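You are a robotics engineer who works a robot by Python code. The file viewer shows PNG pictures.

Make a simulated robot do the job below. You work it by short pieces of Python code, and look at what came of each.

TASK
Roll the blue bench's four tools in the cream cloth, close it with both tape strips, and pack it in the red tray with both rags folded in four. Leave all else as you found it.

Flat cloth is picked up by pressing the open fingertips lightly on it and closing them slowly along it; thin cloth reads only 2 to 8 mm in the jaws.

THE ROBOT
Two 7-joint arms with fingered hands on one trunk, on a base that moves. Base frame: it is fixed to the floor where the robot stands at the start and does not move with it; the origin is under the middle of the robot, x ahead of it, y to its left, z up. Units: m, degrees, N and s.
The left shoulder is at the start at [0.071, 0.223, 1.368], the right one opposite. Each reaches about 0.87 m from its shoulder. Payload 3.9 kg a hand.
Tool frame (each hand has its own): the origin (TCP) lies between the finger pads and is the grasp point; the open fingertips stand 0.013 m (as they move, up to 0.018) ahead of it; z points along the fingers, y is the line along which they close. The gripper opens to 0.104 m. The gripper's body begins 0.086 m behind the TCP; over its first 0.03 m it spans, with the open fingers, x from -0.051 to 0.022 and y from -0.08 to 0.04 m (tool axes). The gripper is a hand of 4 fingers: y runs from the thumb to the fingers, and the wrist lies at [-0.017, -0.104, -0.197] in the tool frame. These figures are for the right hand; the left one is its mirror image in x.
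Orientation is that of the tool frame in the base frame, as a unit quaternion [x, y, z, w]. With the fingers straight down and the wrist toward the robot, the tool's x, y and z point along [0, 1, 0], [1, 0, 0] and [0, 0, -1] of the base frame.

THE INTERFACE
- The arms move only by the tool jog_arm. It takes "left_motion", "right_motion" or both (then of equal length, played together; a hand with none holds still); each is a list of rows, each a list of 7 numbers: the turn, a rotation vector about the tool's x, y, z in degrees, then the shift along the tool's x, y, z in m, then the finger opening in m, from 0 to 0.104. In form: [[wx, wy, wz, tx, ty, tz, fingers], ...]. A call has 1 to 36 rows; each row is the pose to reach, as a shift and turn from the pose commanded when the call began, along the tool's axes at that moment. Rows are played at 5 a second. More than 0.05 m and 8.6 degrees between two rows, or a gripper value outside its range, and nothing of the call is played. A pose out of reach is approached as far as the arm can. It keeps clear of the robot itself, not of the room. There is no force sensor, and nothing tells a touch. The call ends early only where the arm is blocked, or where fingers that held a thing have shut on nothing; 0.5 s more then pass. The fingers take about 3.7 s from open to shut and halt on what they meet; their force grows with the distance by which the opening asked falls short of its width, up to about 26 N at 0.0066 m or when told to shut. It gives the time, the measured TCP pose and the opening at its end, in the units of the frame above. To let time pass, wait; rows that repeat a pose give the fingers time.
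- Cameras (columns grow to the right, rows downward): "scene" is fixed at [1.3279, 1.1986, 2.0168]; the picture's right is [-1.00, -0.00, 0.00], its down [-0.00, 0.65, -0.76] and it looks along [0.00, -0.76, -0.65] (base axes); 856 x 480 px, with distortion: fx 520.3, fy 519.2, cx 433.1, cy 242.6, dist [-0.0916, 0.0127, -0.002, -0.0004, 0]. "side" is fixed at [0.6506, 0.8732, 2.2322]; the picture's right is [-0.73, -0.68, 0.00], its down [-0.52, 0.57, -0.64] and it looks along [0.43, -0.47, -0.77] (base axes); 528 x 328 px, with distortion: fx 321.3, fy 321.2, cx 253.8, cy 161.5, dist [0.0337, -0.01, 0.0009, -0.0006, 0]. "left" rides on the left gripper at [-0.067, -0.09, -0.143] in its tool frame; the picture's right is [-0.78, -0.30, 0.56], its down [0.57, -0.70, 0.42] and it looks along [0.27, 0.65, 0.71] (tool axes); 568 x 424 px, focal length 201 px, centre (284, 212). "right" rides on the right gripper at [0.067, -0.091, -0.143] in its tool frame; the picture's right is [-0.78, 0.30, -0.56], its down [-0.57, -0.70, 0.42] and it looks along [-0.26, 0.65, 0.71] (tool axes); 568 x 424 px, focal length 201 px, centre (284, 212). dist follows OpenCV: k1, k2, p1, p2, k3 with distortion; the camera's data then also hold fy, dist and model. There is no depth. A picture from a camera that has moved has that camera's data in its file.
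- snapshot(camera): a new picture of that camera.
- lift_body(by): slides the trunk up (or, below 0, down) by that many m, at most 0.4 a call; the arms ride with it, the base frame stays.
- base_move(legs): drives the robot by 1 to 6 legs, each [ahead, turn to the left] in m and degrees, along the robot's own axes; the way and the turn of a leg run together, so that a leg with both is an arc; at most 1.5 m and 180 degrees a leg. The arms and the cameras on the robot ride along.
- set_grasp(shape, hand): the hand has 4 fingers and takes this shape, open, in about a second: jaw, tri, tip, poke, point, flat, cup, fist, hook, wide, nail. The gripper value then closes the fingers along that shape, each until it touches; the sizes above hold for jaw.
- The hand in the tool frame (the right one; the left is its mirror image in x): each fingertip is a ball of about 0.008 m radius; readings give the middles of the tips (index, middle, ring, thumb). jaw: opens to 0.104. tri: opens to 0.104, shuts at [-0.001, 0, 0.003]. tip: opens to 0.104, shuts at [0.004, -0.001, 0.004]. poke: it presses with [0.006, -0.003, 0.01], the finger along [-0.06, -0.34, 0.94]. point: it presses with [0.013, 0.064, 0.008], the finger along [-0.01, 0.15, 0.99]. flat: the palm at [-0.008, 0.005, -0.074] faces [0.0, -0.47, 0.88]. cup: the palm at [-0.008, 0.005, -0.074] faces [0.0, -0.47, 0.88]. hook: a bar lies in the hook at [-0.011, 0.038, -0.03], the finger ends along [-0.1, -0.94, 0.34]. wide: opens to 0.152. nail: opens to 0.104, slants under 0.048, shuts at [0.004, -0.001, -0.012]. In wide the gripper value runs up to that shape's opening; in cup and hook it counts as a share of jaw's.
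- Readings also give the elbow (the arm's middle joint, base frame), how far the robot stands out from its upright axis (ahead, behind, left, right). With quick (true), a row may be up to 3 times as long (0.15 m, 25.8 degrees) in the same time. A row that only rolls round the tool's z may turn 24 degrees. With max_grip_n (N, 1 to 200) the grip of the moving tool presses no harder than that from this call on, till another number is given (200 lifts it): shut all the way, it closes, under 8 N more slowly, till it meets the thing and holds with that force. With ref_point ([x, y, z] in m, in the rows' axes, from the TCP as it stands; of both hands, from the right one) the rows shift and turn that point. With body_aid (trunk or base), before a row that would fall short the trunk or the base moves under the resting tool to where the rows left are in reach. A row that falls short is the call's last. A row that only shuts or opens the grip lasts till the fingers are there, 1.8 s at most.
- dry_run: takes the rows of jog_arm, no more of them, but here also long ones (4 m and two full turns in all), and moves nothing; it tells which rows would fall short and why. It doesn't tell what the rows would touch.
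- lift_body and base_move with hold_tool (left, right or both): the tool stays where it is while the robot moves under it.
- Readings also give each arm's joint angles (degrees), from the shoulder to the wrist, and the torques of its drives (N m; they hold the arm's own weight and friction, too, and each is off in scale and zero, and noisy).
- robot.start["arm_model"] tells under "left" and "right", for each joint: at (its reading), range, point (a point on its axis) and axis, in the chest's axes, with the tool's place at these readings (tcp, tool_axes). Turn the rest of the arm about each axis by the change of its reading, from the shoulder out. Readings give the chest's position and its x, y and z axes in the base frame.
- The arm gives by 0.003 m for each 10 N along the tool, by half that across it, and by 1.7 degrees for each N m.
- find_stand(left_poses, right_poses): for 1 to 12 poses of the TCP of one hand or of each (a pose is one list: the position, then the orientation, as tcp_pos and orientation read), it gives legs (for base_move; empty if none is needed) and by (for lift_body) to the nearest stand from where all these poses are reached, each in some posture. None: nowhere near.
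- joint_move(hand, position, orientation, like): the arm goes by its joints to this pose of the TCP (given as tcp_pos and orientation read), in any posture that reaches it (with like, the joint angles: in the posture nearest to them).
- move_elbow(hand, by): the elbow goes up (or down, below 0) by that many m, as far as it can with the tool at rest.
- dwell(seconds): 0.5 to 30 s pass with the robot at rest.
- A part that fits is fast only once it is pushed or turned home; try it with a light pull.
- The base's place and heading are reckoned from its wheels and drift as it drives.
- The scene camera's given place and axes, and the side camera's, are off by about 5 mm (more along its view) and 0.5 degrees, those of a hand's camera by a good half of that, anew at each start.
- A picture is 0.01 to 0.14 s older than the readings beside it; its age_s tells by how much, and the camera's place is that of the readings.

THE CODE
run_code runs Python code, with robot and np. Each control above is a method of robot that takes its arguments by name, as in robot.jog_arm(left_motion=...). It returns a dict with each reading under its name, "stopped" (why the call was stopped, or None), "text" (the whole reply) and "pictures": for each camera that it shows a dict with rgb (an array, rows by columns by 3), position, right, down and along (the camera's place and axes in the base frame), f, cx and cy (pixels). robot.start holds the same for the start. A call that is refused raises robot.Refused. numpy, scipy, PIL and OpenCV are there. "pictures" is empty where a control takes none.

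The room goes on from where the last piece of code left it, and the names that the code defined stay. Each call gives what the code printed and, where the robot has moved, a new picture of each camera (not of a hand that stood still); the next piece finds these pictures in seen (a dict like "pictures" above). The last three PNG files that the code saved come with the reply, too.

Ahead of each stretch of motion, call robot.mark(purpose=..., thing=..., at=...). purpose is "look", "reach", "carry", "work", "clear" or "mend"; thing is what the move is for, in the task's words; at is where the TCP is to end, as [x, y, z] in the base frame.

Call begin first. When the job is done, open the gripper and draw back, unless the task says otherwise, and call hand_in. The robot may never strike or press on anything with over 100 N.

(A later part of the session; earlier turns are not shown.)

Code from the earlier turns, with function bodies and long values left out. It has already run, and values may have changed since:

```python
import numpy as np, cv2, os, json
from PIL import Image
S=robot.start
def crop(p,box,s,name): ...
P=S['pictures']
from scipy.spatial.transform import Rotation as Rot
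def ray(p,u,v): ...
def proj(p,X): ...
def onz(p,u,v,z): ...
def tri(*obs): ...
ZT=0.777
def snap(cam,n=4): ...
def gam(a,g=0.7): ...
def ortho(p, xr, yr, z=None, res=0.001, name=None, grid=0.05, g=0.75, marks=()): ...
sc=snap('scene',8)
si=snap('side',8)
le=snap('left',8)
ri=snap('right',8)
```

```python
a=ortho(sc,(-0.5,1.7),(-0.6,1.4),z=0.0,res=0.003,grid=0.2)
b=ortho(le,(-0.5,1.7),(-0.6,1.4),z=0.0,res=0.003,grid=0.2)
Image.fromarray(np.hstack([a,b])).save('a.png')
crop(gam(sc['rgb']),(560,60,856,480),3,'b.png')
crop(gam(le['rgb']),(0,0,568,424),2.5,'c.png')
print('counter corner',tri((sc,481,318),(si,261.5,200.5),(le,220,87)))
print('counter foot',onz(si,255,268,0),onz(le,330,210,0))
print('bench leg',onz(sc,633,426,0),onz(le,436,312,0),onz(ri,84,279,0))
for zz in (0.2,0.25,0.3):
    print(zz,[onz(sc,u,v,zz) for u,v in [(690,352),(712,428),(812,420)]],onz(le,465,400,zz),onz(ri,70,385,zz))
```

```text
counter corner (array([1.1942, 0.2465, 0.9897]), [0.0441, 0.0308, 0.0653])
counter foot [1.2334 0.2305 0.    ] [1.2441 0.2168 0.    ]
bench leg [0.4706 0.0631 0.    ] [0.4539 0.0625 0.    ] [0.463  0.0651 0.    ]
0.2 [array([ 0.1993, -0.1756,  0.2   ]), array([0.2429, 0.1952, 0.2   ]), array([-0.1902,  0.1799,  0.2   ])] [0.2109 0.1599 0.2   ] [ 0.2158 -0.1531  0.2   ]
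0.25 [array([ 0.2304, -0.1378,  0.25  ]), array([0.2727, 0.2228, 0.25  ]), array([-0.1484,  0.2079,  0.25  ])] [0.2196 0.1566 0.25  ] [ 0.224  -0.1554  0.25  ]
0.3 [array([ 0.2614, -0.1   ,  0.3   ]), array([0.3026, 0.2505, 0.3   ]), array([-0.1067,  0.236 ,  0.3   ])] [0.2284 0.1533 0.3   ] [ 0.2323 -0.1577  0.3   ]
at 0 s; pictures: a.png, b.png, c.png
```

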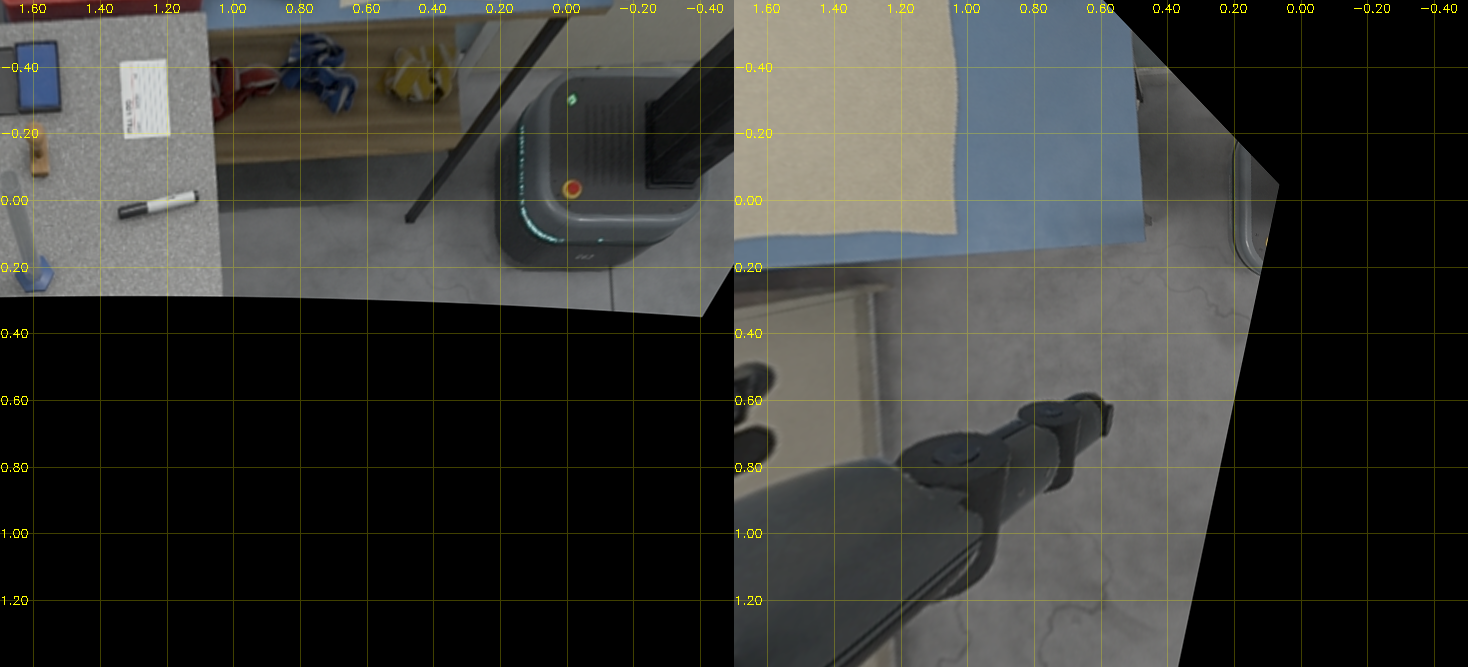

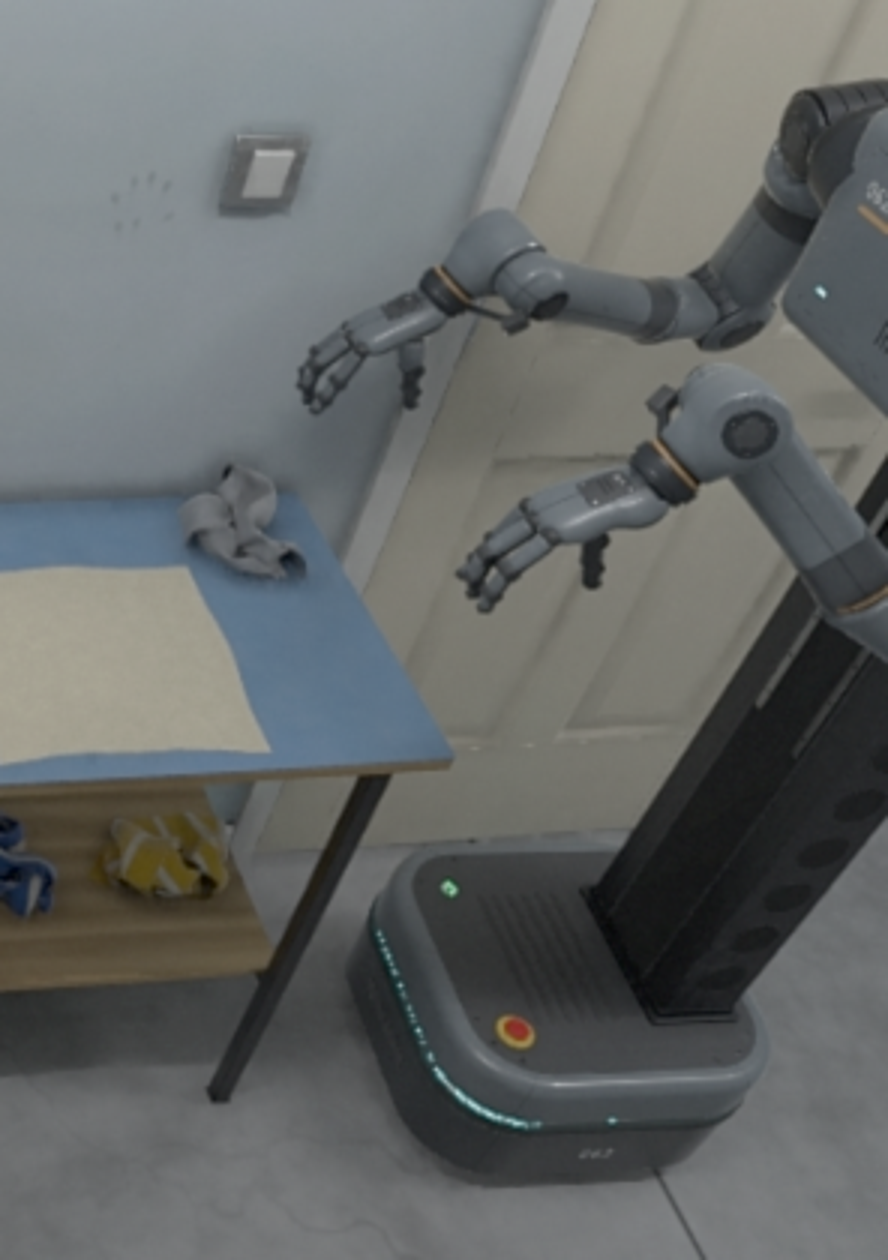

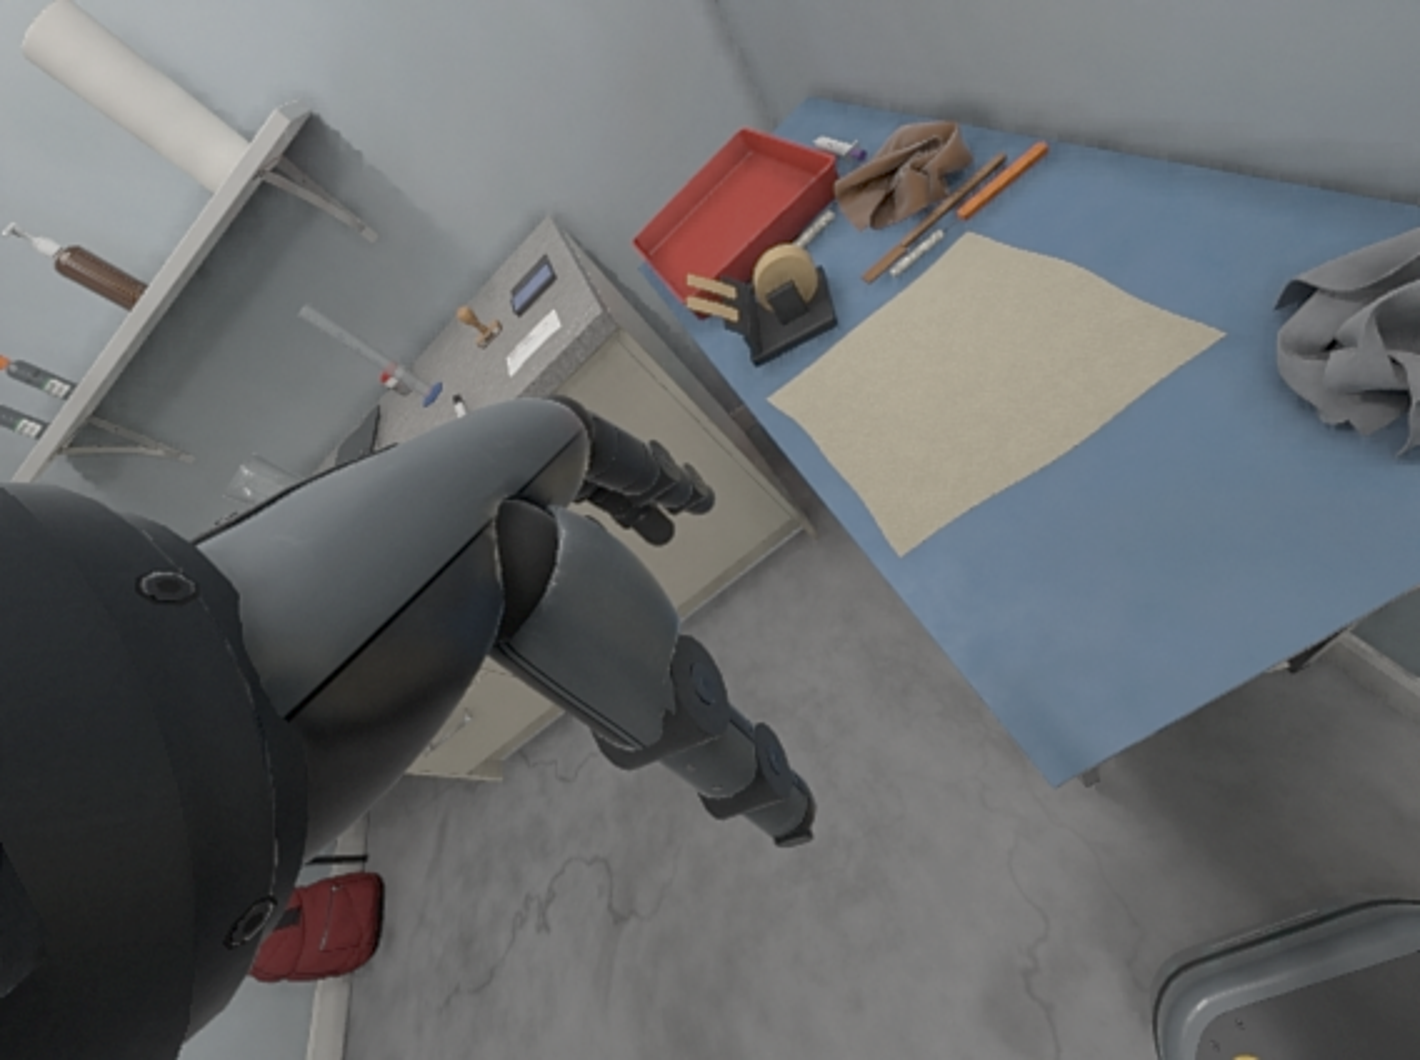

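```python
print('counter corner',tri((sc,481,318),(si,261.5,200.5),(le,609/2.5,312/2.5)))
print('cyl top',tri((sc,356,400),(le,303/2.5,312/2.5)))
print('tray rim',tri((sc,350+520/4,195+455/4),(si,215+372/6,115+500/6),(le,240+215/6,30+545/6)))
print('tray rim',tri((sc,350+482/4,195+203/4),(si,215+558/6,115+290/6),(le,240+565/6,30+198/6),(ri,170+780/6,522/6)))
print('tray rim',tri((sc,350+68/4,195+218/4),(si,215+265/6,115+118/6),(le,240+345/6,30+128/6),(ri,170+865/6,372/6)))
print('tray rim',tri((sc,350+54/4,195+470/4),(si,215+72/6,115+295/6),(le,240+80/6,30+402/6),(ri,170+560/6,62/6)))
print('strip far tip',tri((le,240+211/6,30+490/6),(ri,170+360/6,16/6),(si,215+490/6,115+490/6)))
print('strip far root',tri((le,240+327/6,30+523/6),(ri,170+375/6,222/6)))
print('strip near tip',tri((le,240+210/6,30+545/6),(si,215+520/6,115+535/6)))
print('strip near root',tri((le,240+330/6,30+577/6),(ri,170+298/6,210/6)))
AM=S['arm_model']
def fk(h,q,full=False):
    m=AM[h];T=np.eye(4);pts=[];axs=[]
    for i in range(7):
        a=np.array(m['axis'][i]);a=a/np.linalg.norm(a);p=np.array(m['point'][i])
        pts.append(T[:3,:3]@p+T[:3,3]);axs.append(T[:3,:3]@a)
        R=Rot.from_rotvec(a*np.radians(q[i]-m['at'][i])).as_matrix()
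        E=np.eye(4);E[:3,:3]=R;E[:3,3]=p-R@p;T=T@E
    R0=Rot.from_matrix(np.array(m['tool_axes']).T).as_matrix()
    pos=T[:3,:3]@np.array(m['tcp'])+T[:3,3];R=T[:3,:3]@R0
    return (pos,R,np.array(pts),np.array(axs)) if full else (pos,R)
def ik(h,pos,R,q0=None,it=150):
    m=AM[h];q=np.array(m['at'] if q0 is None else q0,float);rg=np.array(m['range']);qr=np.array([20,25,0,90,0,-50,0.])
    for k in range(it):
        p,Rc,pts,axs=fk(h,q,True)
        e=np.r_[pos-p,0.3*Rot.from_matrix(R@Rc.T).as_rotvec()]
        if np.linalg.norm(e)<3e-4: break
        J=np.vstack([np.cross(axs,p-pts).T,0.3*axs.T])
        n=np.linalg.norm(e); e2=e*min(1,0.06/n)
        W=np.ones(7)
        for _ in range(2):
            Jw=J*W;dq=W*(Jw.T@np.linalg.solve(Jw@Jw.T+4e-4*np.eye(6),e2))
            qn=q+np.degrees(dq);bad=(qn<rg[:,0]+3)|(qn>rg[:,1]-3)
            if not bad.any():break
            W[bad]=0
        q=np.clip(q+np.degrees(dq),rg[:,0]+3,rg[:,1]-3)
    return q,np.linalg.norm(e),pts
def Rz(a):return Rot.from_euler('z',a,degrees=True).as_matrix()
RD=np.array([[0,1,0],[1,0,0],[0,0,-1.]]).T
def ori(yaw,pitch=0,lean=0):
    # yaw: heading of tool y; pitch>0: tool z points forward; lean: about heading axis
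    return Rz(yaw)@Rot.from_euler('x',lean,degrees=True).as_matrix()@Rot.from_euler('y',-pitch,degrees=True).as_matrix()@RD
H=-86.4
def chk(h,stand,pos,R):
    c=np.array([stand[0],stand[1],stand[2]]);Rc=Rz(stand[3] if len(stand)>3 else H)
    q,e,pts=ik(h,Rc.T@(np.array(pos)-c),Rc.T@R)
    return q.round(0),round(e,3),(Rc@pts[3]+c).round(2)
tests=[('left',(0.965,-0.24,0.79),ori(180)),('left',(0.965,-0.24,0.79),ori(0)),('left',(1.16,0.0,0.79),ori(180)),('left',(1.32,-0.225,0.79),ori(H)),('left',(0.9,0.09,0.79),ori(H)),('right',(0.66,0.08,0.79),ori(H)),('right',(0.70,0.03,0.8),ori(H,35)),('right',(0.70,-0.1,0.8),ori(H,-45)),('right',(0.56,-0.29,0.8),ori(H)),('left',(1.45,0.0,0.8),ori(H)),('left',(1.45,-0.1,0.8),ori(H+30))]
for st in [(0.82,0.42,1.22),(0.82,0.47,1.2)]:
    print(st)
    for h,p_,R_ in tests: print(h,p_,chk(h,st,p_,R_))
```

```text
counter corner (array([1.1959, 0.2263, 0.8976]), [0.0027, 0.0069, 0.0072])
cyl top (array([1.469 , 0.6675, 1.1591]), [0.0097, 0.0097])
tray rim (array([1.1839, 0.1213, 0.821 ]), [0.0018, 0.0018, 0.0031])
tray rim (array([ 1.2009, -0.17  ,  0.8278]), [0.0015, 0.004, 0.0044, 0.0015])
tray rim (array([ 1.5571, -0.1493,  0.8244]), [0.0027, 0.0061, 0.0083, 0.003])
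tray rim (array([1.535 , 0.1474, 0.8275]), [0.0071, 0.0072, 0.0101, 0.0045])
strip far tip (array([1.0825, 0.0996, 0.9039]), [0.0066, 0.0033, 0.0087])
strip far root (array([1.0623, 0.0613, 0.8477]), [0.002, 0.002])
strip near tip (array([1.0413, 0.1142, 0.8998]), [0.0076, 0.0076])
strip near root (array([1.019 , 0.0784, 0.846 ]), [0.0017, 0.0017])
(0.82, 0.42, 1.22)
left (0.965, -0.24, 0.79) (array([ 65.,  14., -42.,  21.,  91., -72., -90.]), np.float64(0.006), array([1.06, 0.08, 1.12]))
left (0.965, -0.24, 0.79) (array([  75.,   -3., -113.,   21.,   86.,  -82.,  133.]), np.float64(0.002), array([0.96, 0.09, 1.12]))
left (1.16, 0.0, 0.79) (array([  2.,  41.,  -4., 100.,  78., -92., -80.]), np.float64(0.0), array([1.24, 0.33, 1.  ]))
left (1.32, -0.225, 0.79) (array([ 30.,  29.,   2.,  57.,  33., -53., -11.]), np.float64(0.0), array([1.18, 0.2 , 1.02]))
left (0.9, 0.09, 0.79) (array([-28.,  15., -50., 124., -36., -68.,  46.]), np.float64(0.0), array([1.08, 0.49, 0.96]))
right (0.66, 0.08, 0.79) (array([-41.,  16., -30., 134., -20., -57.,  26.]), np.float64(0.0), array([0.54, 0.52, 0.99]))
right (0.7, 0.03, 0.8) (array([-57., -16., -24., 115., -50.,   6.,  26.]), np.float64(0.0), array([0.71, 0.54, 1.03]))
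right (0.7, -0.1, 0.8) (array([  28.,   10.,  -19.,   79.,   23., -108.,   26.]), np.float64(0.0), array([0.58, 0.17, 0.98]))
right (0.56, -0.29, 0.8) (array([ 28.,  22., -11.,  70.,  19., -57.,  13.]), np.float64(0.0), array([0.53, 0.16, 1.  ]))
left (1.45, 0.0, 0.8) (array([ -5.,  37.,  25.,  86.,  52., -64., -27.]), np.float64(0.0), array([1.23, 0.37, 1.  ]))
left (1.45, -0.1, 0.8) (array([ 13.,  31.,  17.,  72.,  18., -58.,  12.]), np.float64(0.0), array([1.2 , 0.28, 0.99]))
(0.82, 0.47, 1.2)
left (0.965, -0.24, 0.79) (array([ 61.,  23., -48.,  42.,  93., -68., -78.]), np.float64(0.047), array([1.11, 0.14, 1.09]))
left (0.965, -0.24, 0.79) (array([  81.,    6., -115.,   35.,   88.,  -79.,  137.]), np.float64(0.036), array([1.  , 0.12, 1.14]))
left (1.16, 0.0, 0.79) (array([ 12.,  39.,  -5.,  92.,  78., -94., -80.]), np.float64(0.0), array([1.23, 0.33, 0.99]))
left (1.32, -0.225, 0.79) (array([ 45.,  30.,  -1.,  36.,  36., -49., -15.]), np.float64(0.0), array([1.17, 0.19, 1.05]))
left (0.9, 0.09, 0.79) (array([-18.,  11., -47., 122., -29., -74.,  42.]), np.float64(0.0), array([1.07, 0.49, 0.92]))
right (0.66, 0.08, 0.79) (array([-30.,  16., -28., 133., -14., -66.,  26.]), np.float64(0.0), array([0.54, 0.51, 0.94]))
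right (0.7, 0.03, 0.8) (array([-45., -11., -24., 115., -49.,  -6.,  30.]), np.float64(0.0), array([0.68, 0.56, 0.98]))
right (0.7, -0.1, 0.8) (array([  39.,   11.,  -19.,   66.,   27., -105.,   24.]), np.float64(0.0), array([0.6 , 0.17, 1.  ]))
right (0.56, -0.29, 0.8) (array([ 40.,  21., -12.,  54.,  22., -54.,  10.]), np.float64(0.0), array([0.54, 0.16, 1.01]))
left (1.45, 0.0, 0.8) (array([  4.,  38.,  23.,  79.,  48., -65., -26.]), np.float64(0.0), array([1.24, 0.38, 0.98]))
left (1.45, -0.1, 0.8) (array([ 23.,  32.,  14.,  62.,  17., -58.,  13.]), np.float64(0.0), array([1.21, 0.28, 0.99]))
at 0 s; pictures: none, as the robot has not moved
```

```python
from scipy.optimize import least_squares
def sim(legs,s=(0.0049,-0.0003,0.4)):
    x,y,h=s;out=[]
    for d,t in legs:
        for i in range(50):
            h+=t/100;x+=d/50*np.cos(np.radians(h));y+=d/50*np.sin(np.radians(h));h+=t/100;out.append((x,y,h))
    return np.array(out)
def mk(v): return [[0.06,51.0],[v[0],0],[v[1],H-51.4],[0.08,0]]
r=least_squares(lambda v:sim(mk(v))[-1,:2]-[0.83,0.43],[0.7,0.4]);legs=[[round(float(a),3),round(float(b),1)] for a,b in mk(r.x)]
tr=sim(legs);print(legs,tr[-1],np.hypot(tr[:,0]-0.46,tr[:,1]-0.063).min())
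hx=tr[:,0]+0.55*np.cos(np.radians(tr[:,2]))-0.21*np.sin(np.radians(tr[:,2]));print('left hand max x',hx.max())
robot.mark(purpose='reach',thing="the blue bench's tools",at=[1.02,-0.04,1.08])
R_=robot.base_move(legs=legs);print(R_['text'])
```

```text
[[0.06, 51.0], [0.743, 0.0], [0.411, -137.8], [0.08, 0.0]] [  0.8298   0.43   -86.4   ] 0.29119475964515235
left hand max x 1.323194504929566
clock: 13.2
left_tcp_pos: [1.0164, -0.0442, 1.0835]
left_orientation: [1.0, 0.025, 0.002, -0.004]
left_finger_gap: 0.1037
left_shape: jaw
left_fingertips: [[-0.0121, 0.0588, 0.0023], [0.0109, 0.0602, 0.0045], [0.036, 0.0596, -0.0004], [0.0005, -0.0601, 0.0008]]
left_joint angles: [1.9, 10.8, -23.0, 130.4, -5.2, -94.7, 24.9]
left_joint torques: [7.4, -0.94, 2.2, 7.02, -0.85, 0.65, 0.02]
left_elbow: [1.1049, 0.3338, 1.0829]
right_tcp_pos: [0.5959, -0.0454, 0.9919]
right_orientation: [1.0, 0.025, 0.003, -0.003]
right_finger_gap: 0.1037
right_shape: jaw
right_fingertips: [[0.0124, 0.059, 0.0028], [-0.0103, 0.06, 0.0037], [-0.035, 0.0601, -0.0001], [-0.0003, -0.06, 0.001]]
right_joint angles: [-13.8, 21.1, -11.9, 127.2, 7.2, -73.2, 18.9]
right_joint torques: [6.21, 2.83, 3.15, 8.09, -0.94, 0.64, 0.04]
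right_elbow: [0.515, 0.388, 1.098]
trunk travel left (down, up): [-0.821, 0.119]
robot x, y, heading: [0.8324, 0.4295, -87.1]
stands out: [0.56, 0.24, 0.33, 0.39]
chest position: [0.8343, 0.4283, 1.3678]
chest axes: [[0.0491, -0.9988, 0.0001], [0.9988, 0.0491, -0.0002], [0.0002, 0.0001, 1.0]]
cut short: leg 3
at 13 s; pictures: scene, right, left, side
```

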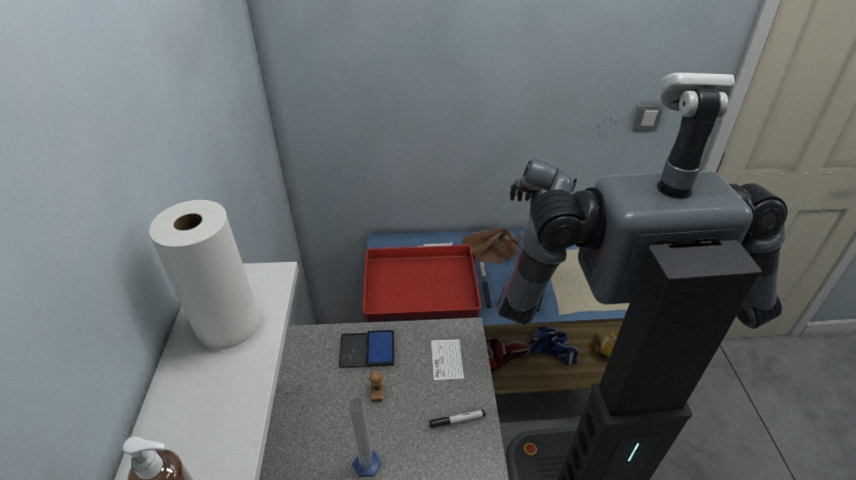

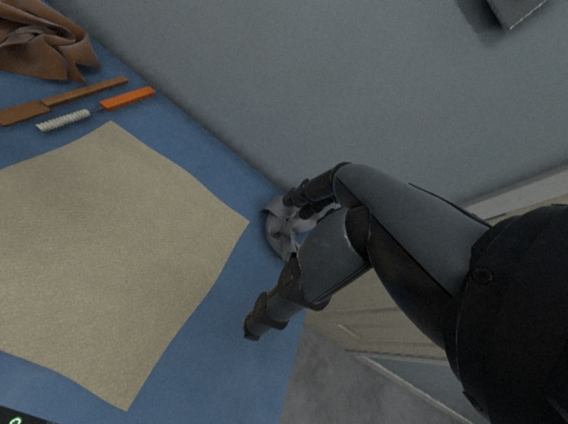

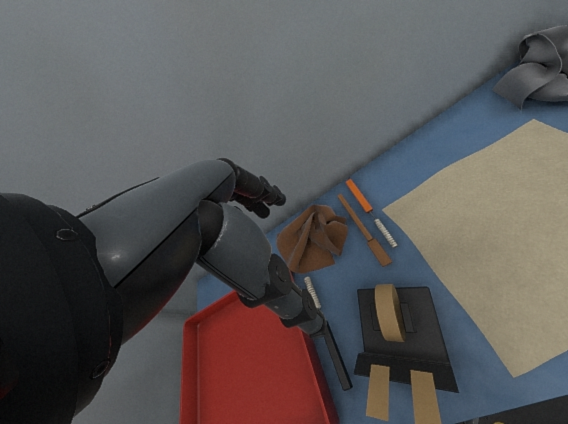

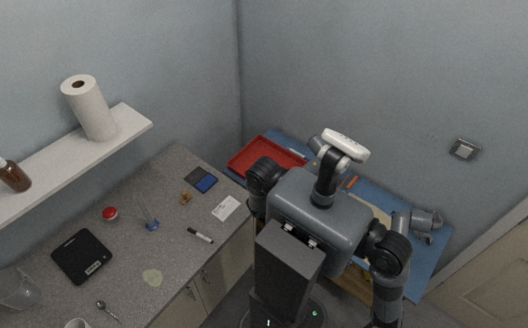

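```python
le=snap('left',6);ri=snap('right',6);P1=dict(le=le,ri=ri)
ortho(le,(0.40,1.45),(-0.42,0.2),name='a.png',res=0.0007)
ortho(ri,(0.40,1.45),(-0.42,0.2),name='b.png',res=0.0007)
a=crop(gam(ri['rgb']),(0,0,190,150),5,'c.png');b=crop(gam(le['rgb']),(270,170,420,320),5,'c.png')
Image.fromarray(np.hstack([np.array(a),np.array(b)])).save('c.png')
```

```text
at 13 s; pictures: a.png, b.png, c.png
```

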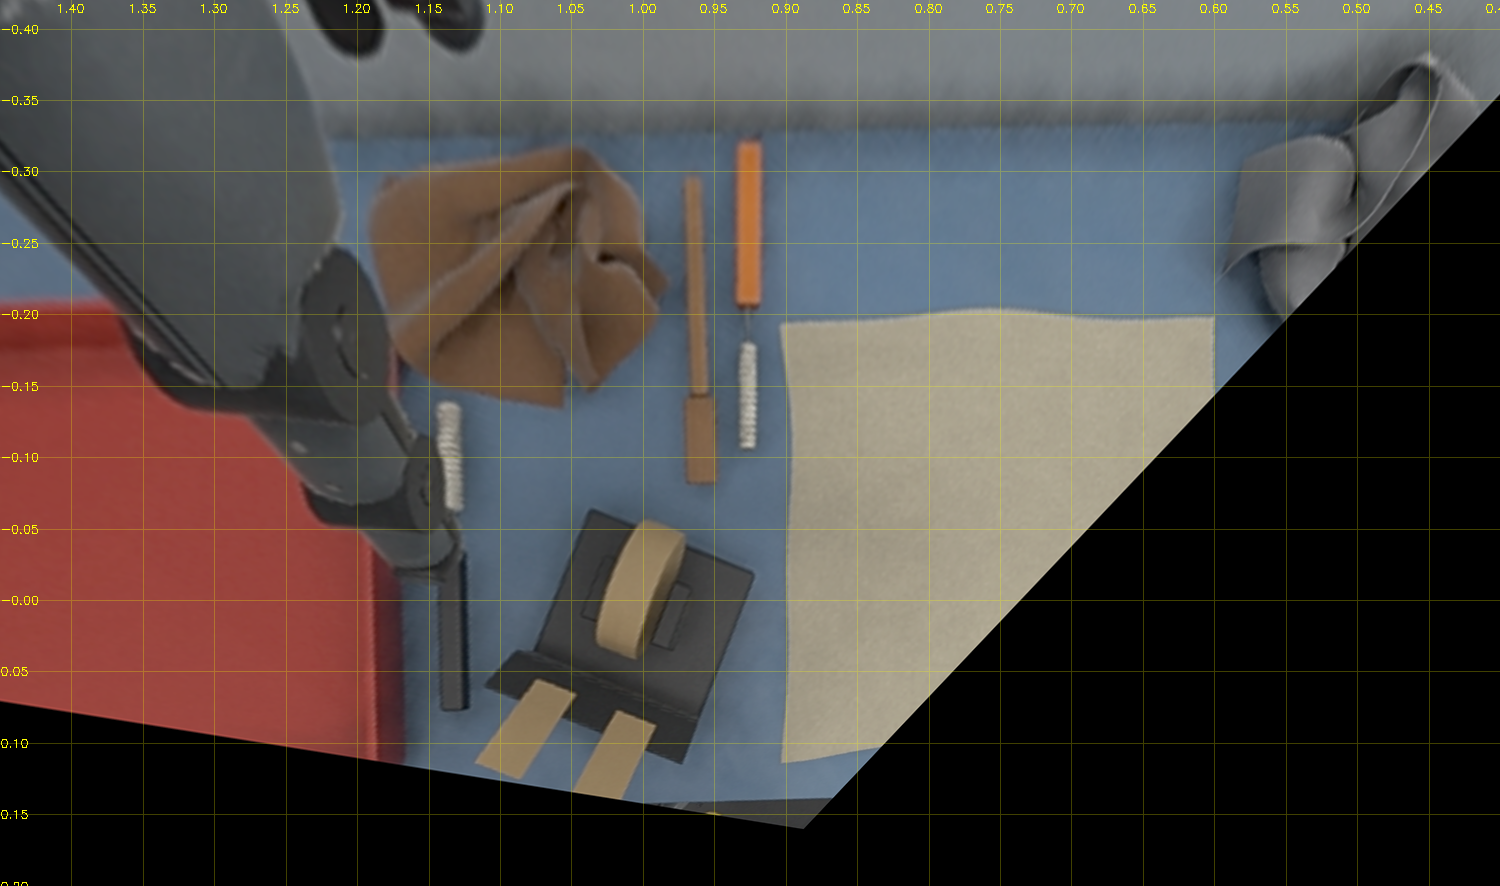

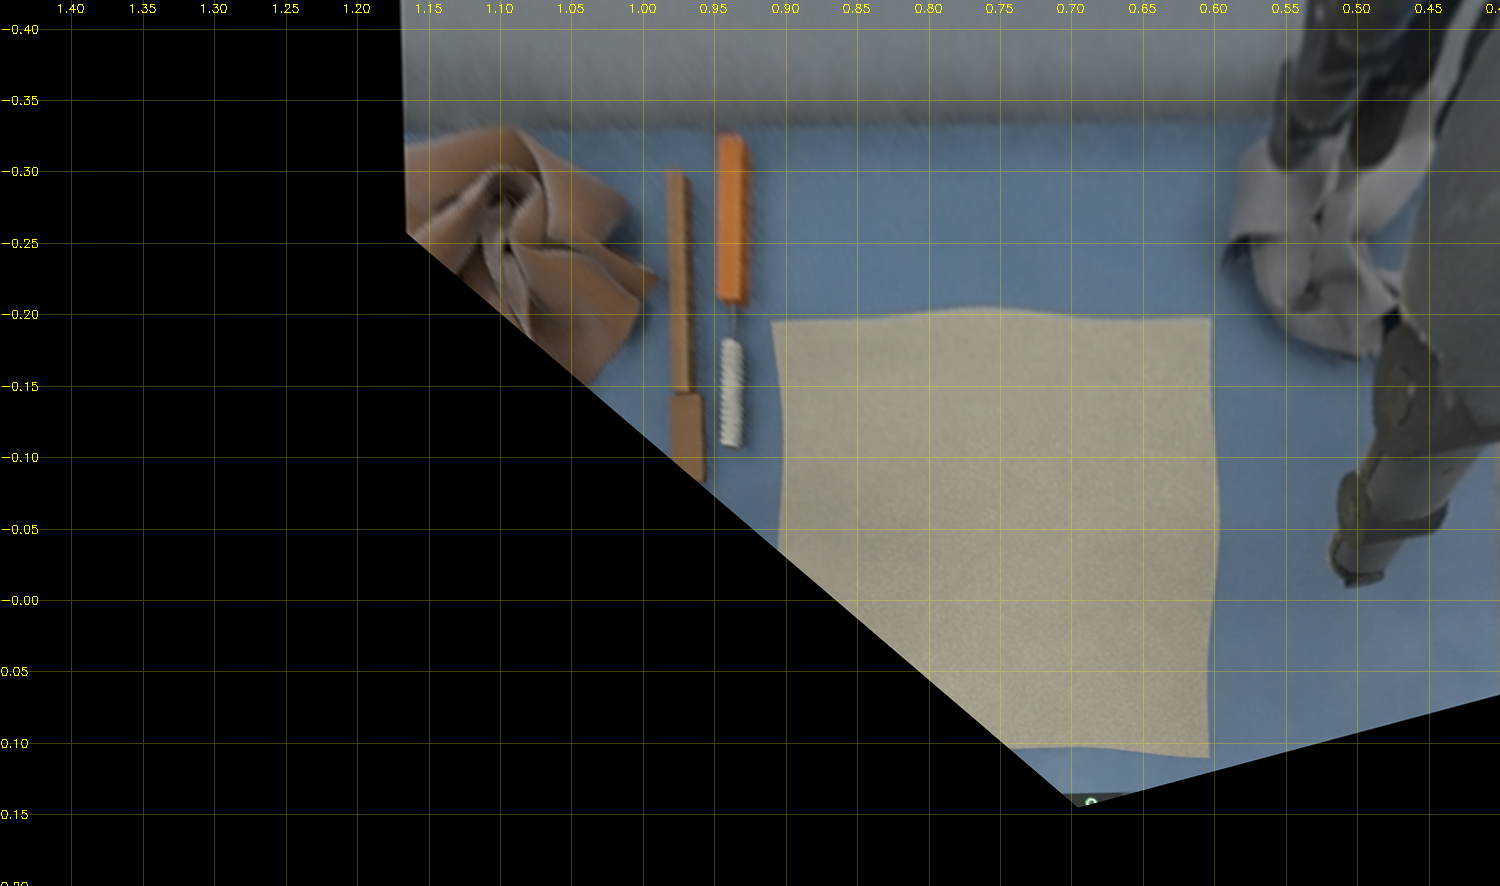

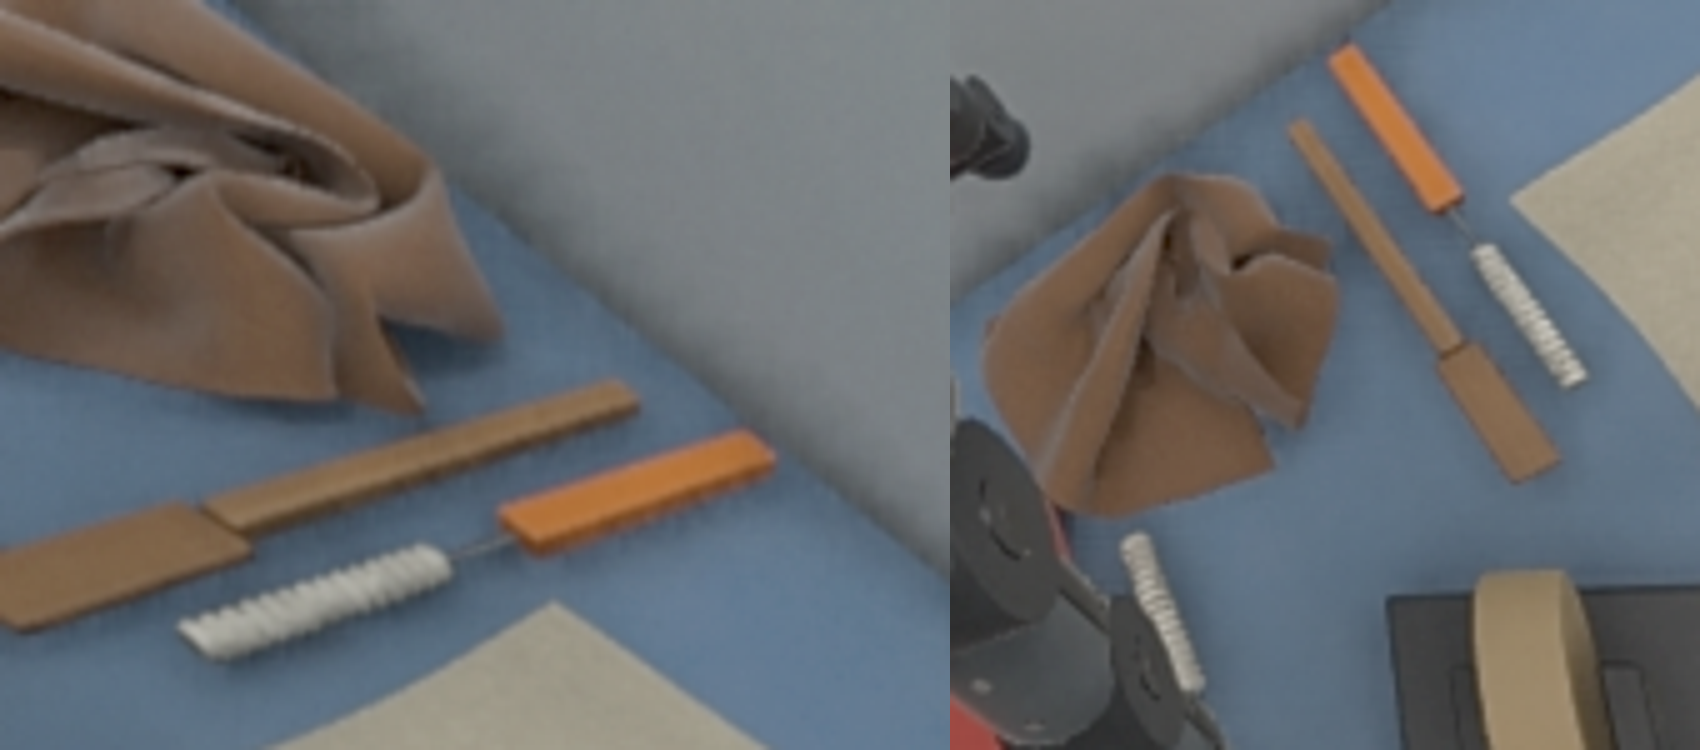

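```python
ST=dict(R_)
def opx(p,xr,yr,res,c,r,z=None):
    z=ZT if z is None else z
    u,v=proj(p,[xr[1]-c*res,yr[0]+r*res,z]);return (p,float(u),float(v))
A=((0.40,1.45),(-0.42,0.2),0.0007)
print('cloth FL',tri(opx(le,*A,781,324),opx(ri,*A,772,322)))
print('cloth FR',tri(opx(le,*A,1214,317),opx(ri,*A,1211,317)))
print('orange top near-left',tri((ri,500/5,510/5),(le,270+(1431-950)/5,170+212/5)))
print('orange top far-left',tri((ri,750/5,430/5),(le,270+(1328-950)/5,170+57/5)))
print('orange top far-right',tri((ri,775/5,455/5),(le,270+(1352-950)/5,170+43/5)))
print('spat top far-left',tri((ri,618/5,380/5),(le,270+(1287-950)/5,170+127/5)))
print('spat top far-right',tri((ri,639/5,397/5),(le,270+(1305-950)/5,170+118/5)))
old=np.array([[0.938,-0.1906],[0.9276,0.111],[0.6272,0.0934],[0.6383,-0.2091]]);new=np.array([[0.905,-0.193],[0.903,0.113],[0.603,0.110],[0.601,-0.197]])
def rigid(a,b):
    ca,cb=a.mean(0),b.mean(0);M=(a-ca).T@(b-cb);th=np.degrees(np.arctan2(M[0,1]-M[1,0],M[0,0]+M[1,1]));R=Rz(th);return R,np.r_[cb,0]-R@np.r_[ca,0],th
RW,TW,th=rigid(old,new);print(th,TW)
def fixc(p):
    p=dict(p);p['position']=RW@np.array(p['position'])+TW
    for k in('right','down','along'):p[k]=RW@np.array(p[k])
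    return p
for n,x in dict(counter=[1.196,0.226,0.9],tray1=[1.184,0.121,0.825],tray2=[1.201,-0.17,0.825],tray3=[1.557,-0.149,0.825],tray4=[1.535,0.147,0.825],benchR=[0.425,0.10,0.777],syr=[1.32,-0.222,0.785]).items(): print(n,RW@x+TW)
def meas(h): return np.array(ST[h+'_tcp_pos'],float),Rot.from_quat(ST[h+'_orientation']).as_matrix()
def chk(h,pos,R,dz=0,dy=0):
    c=np.array(ST['chest position'])+[0,dy,dz];Rc=np.array(ST['chest axes']).T
    q,e,pts=ik(h,Rc.T@(np.array(pos)-c),Rc.T@R,ST[h+'_joint angles'])
    return q.round(0),round(float(e),3),(Rc@pts[3]+c).round(2)
for dz in(-0.12,-0.16):
  print(dz)
  for p_,Rr in [((0.926,-0.225,0.79),ori(-180)),((0.926,-0.225,0.79),ori(-180,0,-12)),((0.926,-0.225,0.79),ori(-180,0,12)),((0.96,-0.18,0.79),ori(-180)),((1.133,-0.01,0.79),ori(-180)),((1.133,-0.01,0.79),ori(0)),((1.29,-0.24,0.79),ori(-90)),((0.76,0.02,0.79),ori(-90))]:
    print(p_,Rr[:,2].round(2),chk('left',p_,Rr,dz))
```

```text
cloth FL (array([ 0.904 , -0.1891,  0.7849]), [0.0001, 0.0001])
cloth FR (array([ 0.6028, -0.1961,  0.7801]), [0.0002, 0.0002])
orange top near-left (array([ 0.9347, -0.2002,  0.7913]), [0.0016, 0.0016])
orange top far-left (array([ 0.9321, -0.3085,  0.7928]), [0.0014, 0.0014])
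orange top far-right (array([ 0.9185, -0.3064,  0.7933]), [0.001, 0.001])
spat top far-left (array([ 0.9689, -0.2855,  0.7909]), [0.001, 0.001])
spat top far-right (array([ 0.9587, -0.2836,  0.7923]), [0.0014, 0.0014])
-2.405046008897782 [-0.027   0.0399  0.    ]
counter [1.1774 0.2155 0.9   ]
tray1 [1.161  0.1111 0.825 ]
tray2 [ 1.1658 -0.1804  0.825 ]
tray3 [ 1.5223 -0.1743  0.825 ]
tray4 [1.5128 0.1223 0.825 ]
benchR [0.4018 0.122  0.777 ]
syr [ 1.2825 -0.2373  0.785 ]
-0.12
(0.926, -0.225, 0.79) [ 0.  0. -1.] (array([ 63.,   9., -44.,  21.,  91., -67., -88.]), 0.008, array([1.05, 0.09, 1.14]))
(0.926, -0.225, 0.79) [-0.    0.21 -0.98] (array([ 58.,  18., -49.,  39.,  93., -71., -72.]), 0.046, array([1.09, 0.1 , 1.12]))
(0.926, -0.225, 0.79) [ 0.   -0.21 -0.98] (array([ 45.,  16., -34.,  53.,  71., -63., -79.]), 0.0, array([1.1 , 0.13, 1.07]))
(0.96, -0.18, 0.79) [ 0.  0. -1.] (array([ 42.,  17., -28.,  56.,  70., -76., -75.]), 0.0, array([1.12, 0.14, 1.06]))
(1.133, -0.01, 0.79) [ 0.  0. -1.] (array([  5.,  39., -11.,  98.,  76., -86., -78.]), 0.0, array([1.24, 0.32, 1.02]))
(1.133, -0.01, 0.79) [ 0.  0. -1.] (array([ -2.,  -6., -11.,  94., -44., -97.,  94.]), 0.0, array([1.02, 0.35, 0.96]))
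(1.29, -0.24, 0.79) [ 0.  0. -1.] (array([ 33.,  27.,  -2.,  51.,  34., -48., -12.]), 0.0, array([1.18, 0.19, 1.05]))
(0.76, 0.02, 0.79) [ 0.  0. -1.] (array([ -3.,  -3., -58.,  93., -35., -73.,  57.]), 0.0, array([1.02, 0.37, 0.96]))
-0.16
(0.926, -0.225, 0.79) [ 0.  0. -1.] (array([ 57.,  11., -27.,  36.,  71., -76., -79.]), 0.0, array([1.07, 0.1 , 1.08]))
(0.926, -0.225, 0.79) [-0.    0.21 -0.98] (array([ 71.,   6., -46.,  11.,  95., -80., -83.]), 0.044, array([1.1 , 0.1 , 1.09]))
(0.926, -0.225, 0.79) [ 0.   -0.21 -0.98] (array([ 44.,  18., -31.,  62.,  68., -67., -74.]), 0.0, array([1.12, 0.14, 1.03]))
(0.96, -0.18, 0.79) [ 0.  0. -1.] (array([ 41.,  19., -25.,  64.,  69., -81., -70.]), 0.0, array([1.13, 0.15, 1.02]))
(1.133, -0.01, 0.79) [ 0.  0. -1.] (array([  5.,  39.,  -7., 103.,  76., -91., -74.]), 0.0, array([1.24, 0.33, 0.98]))
(1.133, -0.01, 0.79) [ 0.  0. -1.] (array([  -1.,   -6.,  -11.,  100.,  -44., -102.,   90.]), 0.0, array([1.02, 0.34, 0.92]))
(1.29, -0.24, 0.79) [ 0.  0. -1.] (array([ 31.,  28.,   0.,  59.,  32., -55., -10.]), 0.0, array([1.19, 0.19, 1.01]))
(0.76, 0.02, 0.79) [ 0.  0. -1.] (array([ -2.,  -3., -59.,  99., -33., -79.,  55.]), 0.0, array([1.02, 0.36, 0.92]))
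at 13 s; pictures: none, as the robot has not moved
```

```python
from scipy.spatial.transform import Slerp
ZT=0.780
CMD={h:list(meas(h))+[0.104] for h in('left','right')}
def upd(r,quiet=False):
    global ST
    ST={k:v for k,v in r.items() if k!='pictures'}
    if r.get('stopped'): print('STOPPED',r['stopped'])
    ex=[l for l in r['text'].split('\n') if not any(l.startswith(k) for k in('clock','left_','right_','trunk travel','robot x','stands out','chest '))]
    if ex and not quiet: print('|'.join(ex))
    return r
def sync(*hs):
    for h in hs or('left','right'): CMD[h][0],CMD[h][1]=meas(h)
def tips(h):
    p,R=meas(h);return p+np.array(ST[h+'_fingertips'])@R.T
def rep(*hs):
    for h in hs or('left','right'):
        p,R=meas(h)
        print(h,'p',p,'err mm',((p-CMD[h][0])*1000).round(1),'deg',np.degrees(Rot.from_matrix(R@CMD[h][1].T).as_rotvec()).round(1),'gap',ST[h+'_finger_gap'],'\n   q',ST[h+'_joint angles'],'tq',ST[h+'_joint torques'],'elb',ST[h+'_elbow'],'\n   tips',tips(h).round(4).tolist())
    print('chest',ST['chest position'],'t',ST['clock'])
def W(p=None,R=None,g=None,v=0.045,n=None,w=8.0): return dict(p=p,R=R,g=g,v=v,n=n,w=w)
def plan(**ws):
    hs=[h for h in ws if ws[h]];N=len(ws[hs[0]]);cur={h:list(CMD[h]) for h in hs};out={h:[] for h in hs}
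    for i in range(N):
        tg={};n=1
        for h in hs:
            w=ws[h][i] or W();c=cur[h]
            t=[np.array(c[0] if w['p'] is None else w['p'],float),c[1] if w['R'] is None else w['R'],c[2] if w['g'] is None else w['g']];tg[h]=t
            d=np.linalg.norm(t[0]-c[0]);a=np.degrees(Rot.from_matrix(t[1]@c[1].T).magnitude())
            n=max(n,int(np.ceil(d/w['v']-1e-6)),int(np.ceil(a/w['w']-1e-6)),w['n'] or 1)
        for h in hs:
            c,t=cur[h],tg[h];sl=Slerp([0,1],Rot.from_matrix([c[1],t[1]]))
            for k in range(1,n+1):
                s=k/n;out[h].append((c[0]+(t[0]-c[0])*s,sl(s).as_matrix(),c[2]+(t[2]-c[2])*s))
            cur[h]=t
    return out
def rows(h,seq):
    p0,R0,_=CMD[h]
    return [[*map(float,np.degrees(Rot.from_matrix(R0.T@R).as_rotvec())),*map(float,R0.T@(p-p0)),float(np.clip(g,0,0.152))] for p,R,g in seq]
def dry(**ws):
    o=plan(**ws);n=len(next(iter(o.values())));idx=np.unique(np.linspace(0,n-1,min(n,36)).round().astype(int))
    r=robot.dry_run(**{h+'_motion':rows(h,[o[h][i] for i in idx]) for h in o});print('dry',n,'rows:',r['text'])
def go(left=None,right=None,opts={},show=True):
    o=plan(left=left,right=right);n=len(next(iter(o.values())));r=None
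    for a in range(0,n,36):
        r=upd(robot.jog_arm(**{h+'_motion':rows(h,o[h][a:a+36]) for h in o},**opts))
        for h in o: CMD[h]=list(o[h][a:a+36][-1])
        if r.get('stopped') or 'short' in r['text']:
            if show: rep(*o.keys())
            sync(*o.keys());print('resynced');return r
    if show: rep(*o.keys())
    return r
def lift(by,hold=None):
    z0=ST['chest position'][2]
    r=upd(robot.lift_body(by=by,**({'hold_tool':hold} if hold else {})));sync();return r
def shape(h,s,g=0.104):
    r=upd(robot.set_grasp(shape=s,hand=h));CMD[h][2]=g;return r
def mark(p,t,at): robot.mark(purpose=p,thing=t,at=[round(float(x),3) for x in at])
Ro=ori(-180,0,10)
pre=np.array([0.926,-0.222,0.79])-Ro[:,2]*0.07
dry(left=[W(pre+[0,0,0.15],Ro,0.03)])
mark('reach','orange brush',pre)
shape('left','nail');print(ST['left_fingertips'])
go(left=[W(pre+[0,0,0.15],Ro,0.03)])
lift(-0.15,'right');rep();print(ST['left_fingertips'])
```

```text
dry 12 rows: every row is in reach
left fingertips at the last pose, as now bent (base frame): [[0.867, -0.199, 1.004], [0.866, -0.222, 1.007], [0.866, -0.245, 1.015], [0.986, -0.21, 1.008]]
[[-0.0123, 0.0577, 0.0024], [0.0107, -0.0033, -0.0421], [0.0305, -0.0069, -0.0487], [0.0005, -0.0601, 0.0008]]
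left joints allow a turn about the tool's z of: [50.0, -100.0]
left p [ 0.9257 -0.2098  1.0095] err mm [-0.3  0.   0.6] deg [ 0.  -0.1  0. ] gap 0.031 
   q [41.9, 19.4, -25.9, 73.7, 64.3, -77.3, -65.6] tq [15.61, 2.49, 5.19, 6.88, -0.26, 0.45, 0.02] elb [1.1269, 0.1461, 1.184] 
   tips [[0.9057, -0.1991, 1.0195], [0.929, -0.212, 1.0564], [0.9328, -0.2297, 1.0683], [0.9497, -0.2068, 1.0222]]
chest [0.8341, 0.4285, 1.3678] t 17.1
left p [ 0.9263 -0.2102  0.8601] err mm [0. 0. 0.] deg [0. 0. 0.] gap 0.0302 
   q [41.6, 19.1, -25.4, 73.9, 63.7, -77.6, -65.8] tq [16.08, 1.86, 5.42, 6.2, -0.18, 0.52, -0.02] elb [1.1261, 0.146, 1.0328] 
   tips [[0.9041, -0.1991, 0.8707], [0.9291, -0.2134, 0.9055], [0.9333, -0.2299, 0.9189], [0.9507, -0.2086, 0.8736]]
right p [ 0.5953 -0.0458  0.993 ] err mm [0. 0. 0.] deg [0. 0. 0.] gap 0.1037 
   q [1.5, 23.9, -3.9, 140.7, 17.3, -101.3, 21.4] tq [7.63, 3.95, 2.58, 5.67, -0.85, 0.75, -0.03] elb [0.502, 0.3041, 0.954] 
   tips [[0.6108, -0.1041, 0.99], [0.5881, -0.1062, 0.989], [0.5635, -0.1076, 0.9927], [0.5919, 0.0141, 0.9922]]
chest [0.834, 0.4282, 1.2185] t 19.8
[[-0.009, 0.0222, -0.0125], [0.0112, -0.0029, -0.0441], [0.0298, -0.0072, -0.0544], [0.0008, -0.0244, -0.0135]]
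at 20 s; pictures: scene, left, side
```

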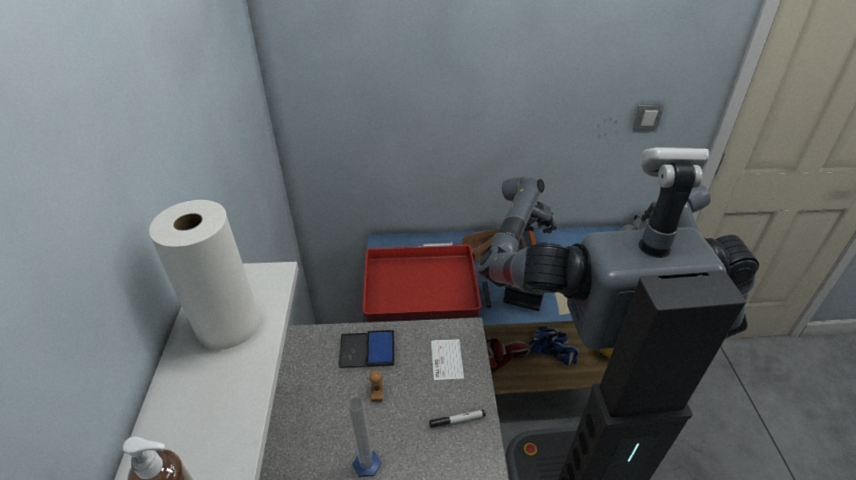

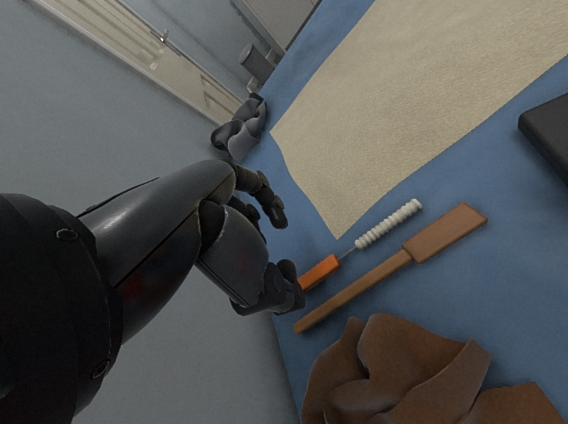

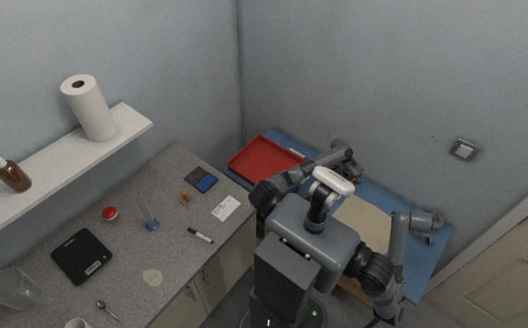

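```python
le2=snap('left',4);ri2=snap('right',4)
def ov(p,pts,box=None,s=2,name='a.png',g=0.7):
    im=gam(p['rgb'],g);box=box or (0,0,im.shape[1],im.shape[0])
    im=np.array(Image.fromarray(im).crop(box).resize((int((box[2]-box[0])*s),int((box[3]-box[1])*s)),Image.BICUBIC))
    for i,X in enumerate(pts):
        u,v=proj(p,X);c=(int((u+.5-box[0])*s),int((v+.5-box[1])*s))
        if abs(c[0])<5000: cv2.circle(im,c,3,(0,255,0),1);cv2.putText(im,str(i),(c[0]+4,c[1]-4),0,0.4,(0,255,0),1)
    if name: Image.fromarray(im).save(name)
    return im
def px(p,box,s,c,r): return (p,box[0]+(c+.5)/s-.5,box[1]+(r+.5)/s-.5)
ov(le2,list(tips('left')),(230,150,510,360),5,'a.png')
B=((0.85,1.05),(-0.34,-0.05),0.0004)
Image.fromarray(np.hstack([ortho(p,B[0],B[1],z=0.791,res=B[2],grid=0.02) for p in(le2,le,ri2)])).save('b.png')
```

```text
at 20 s; pictures: a.png, b.png
```

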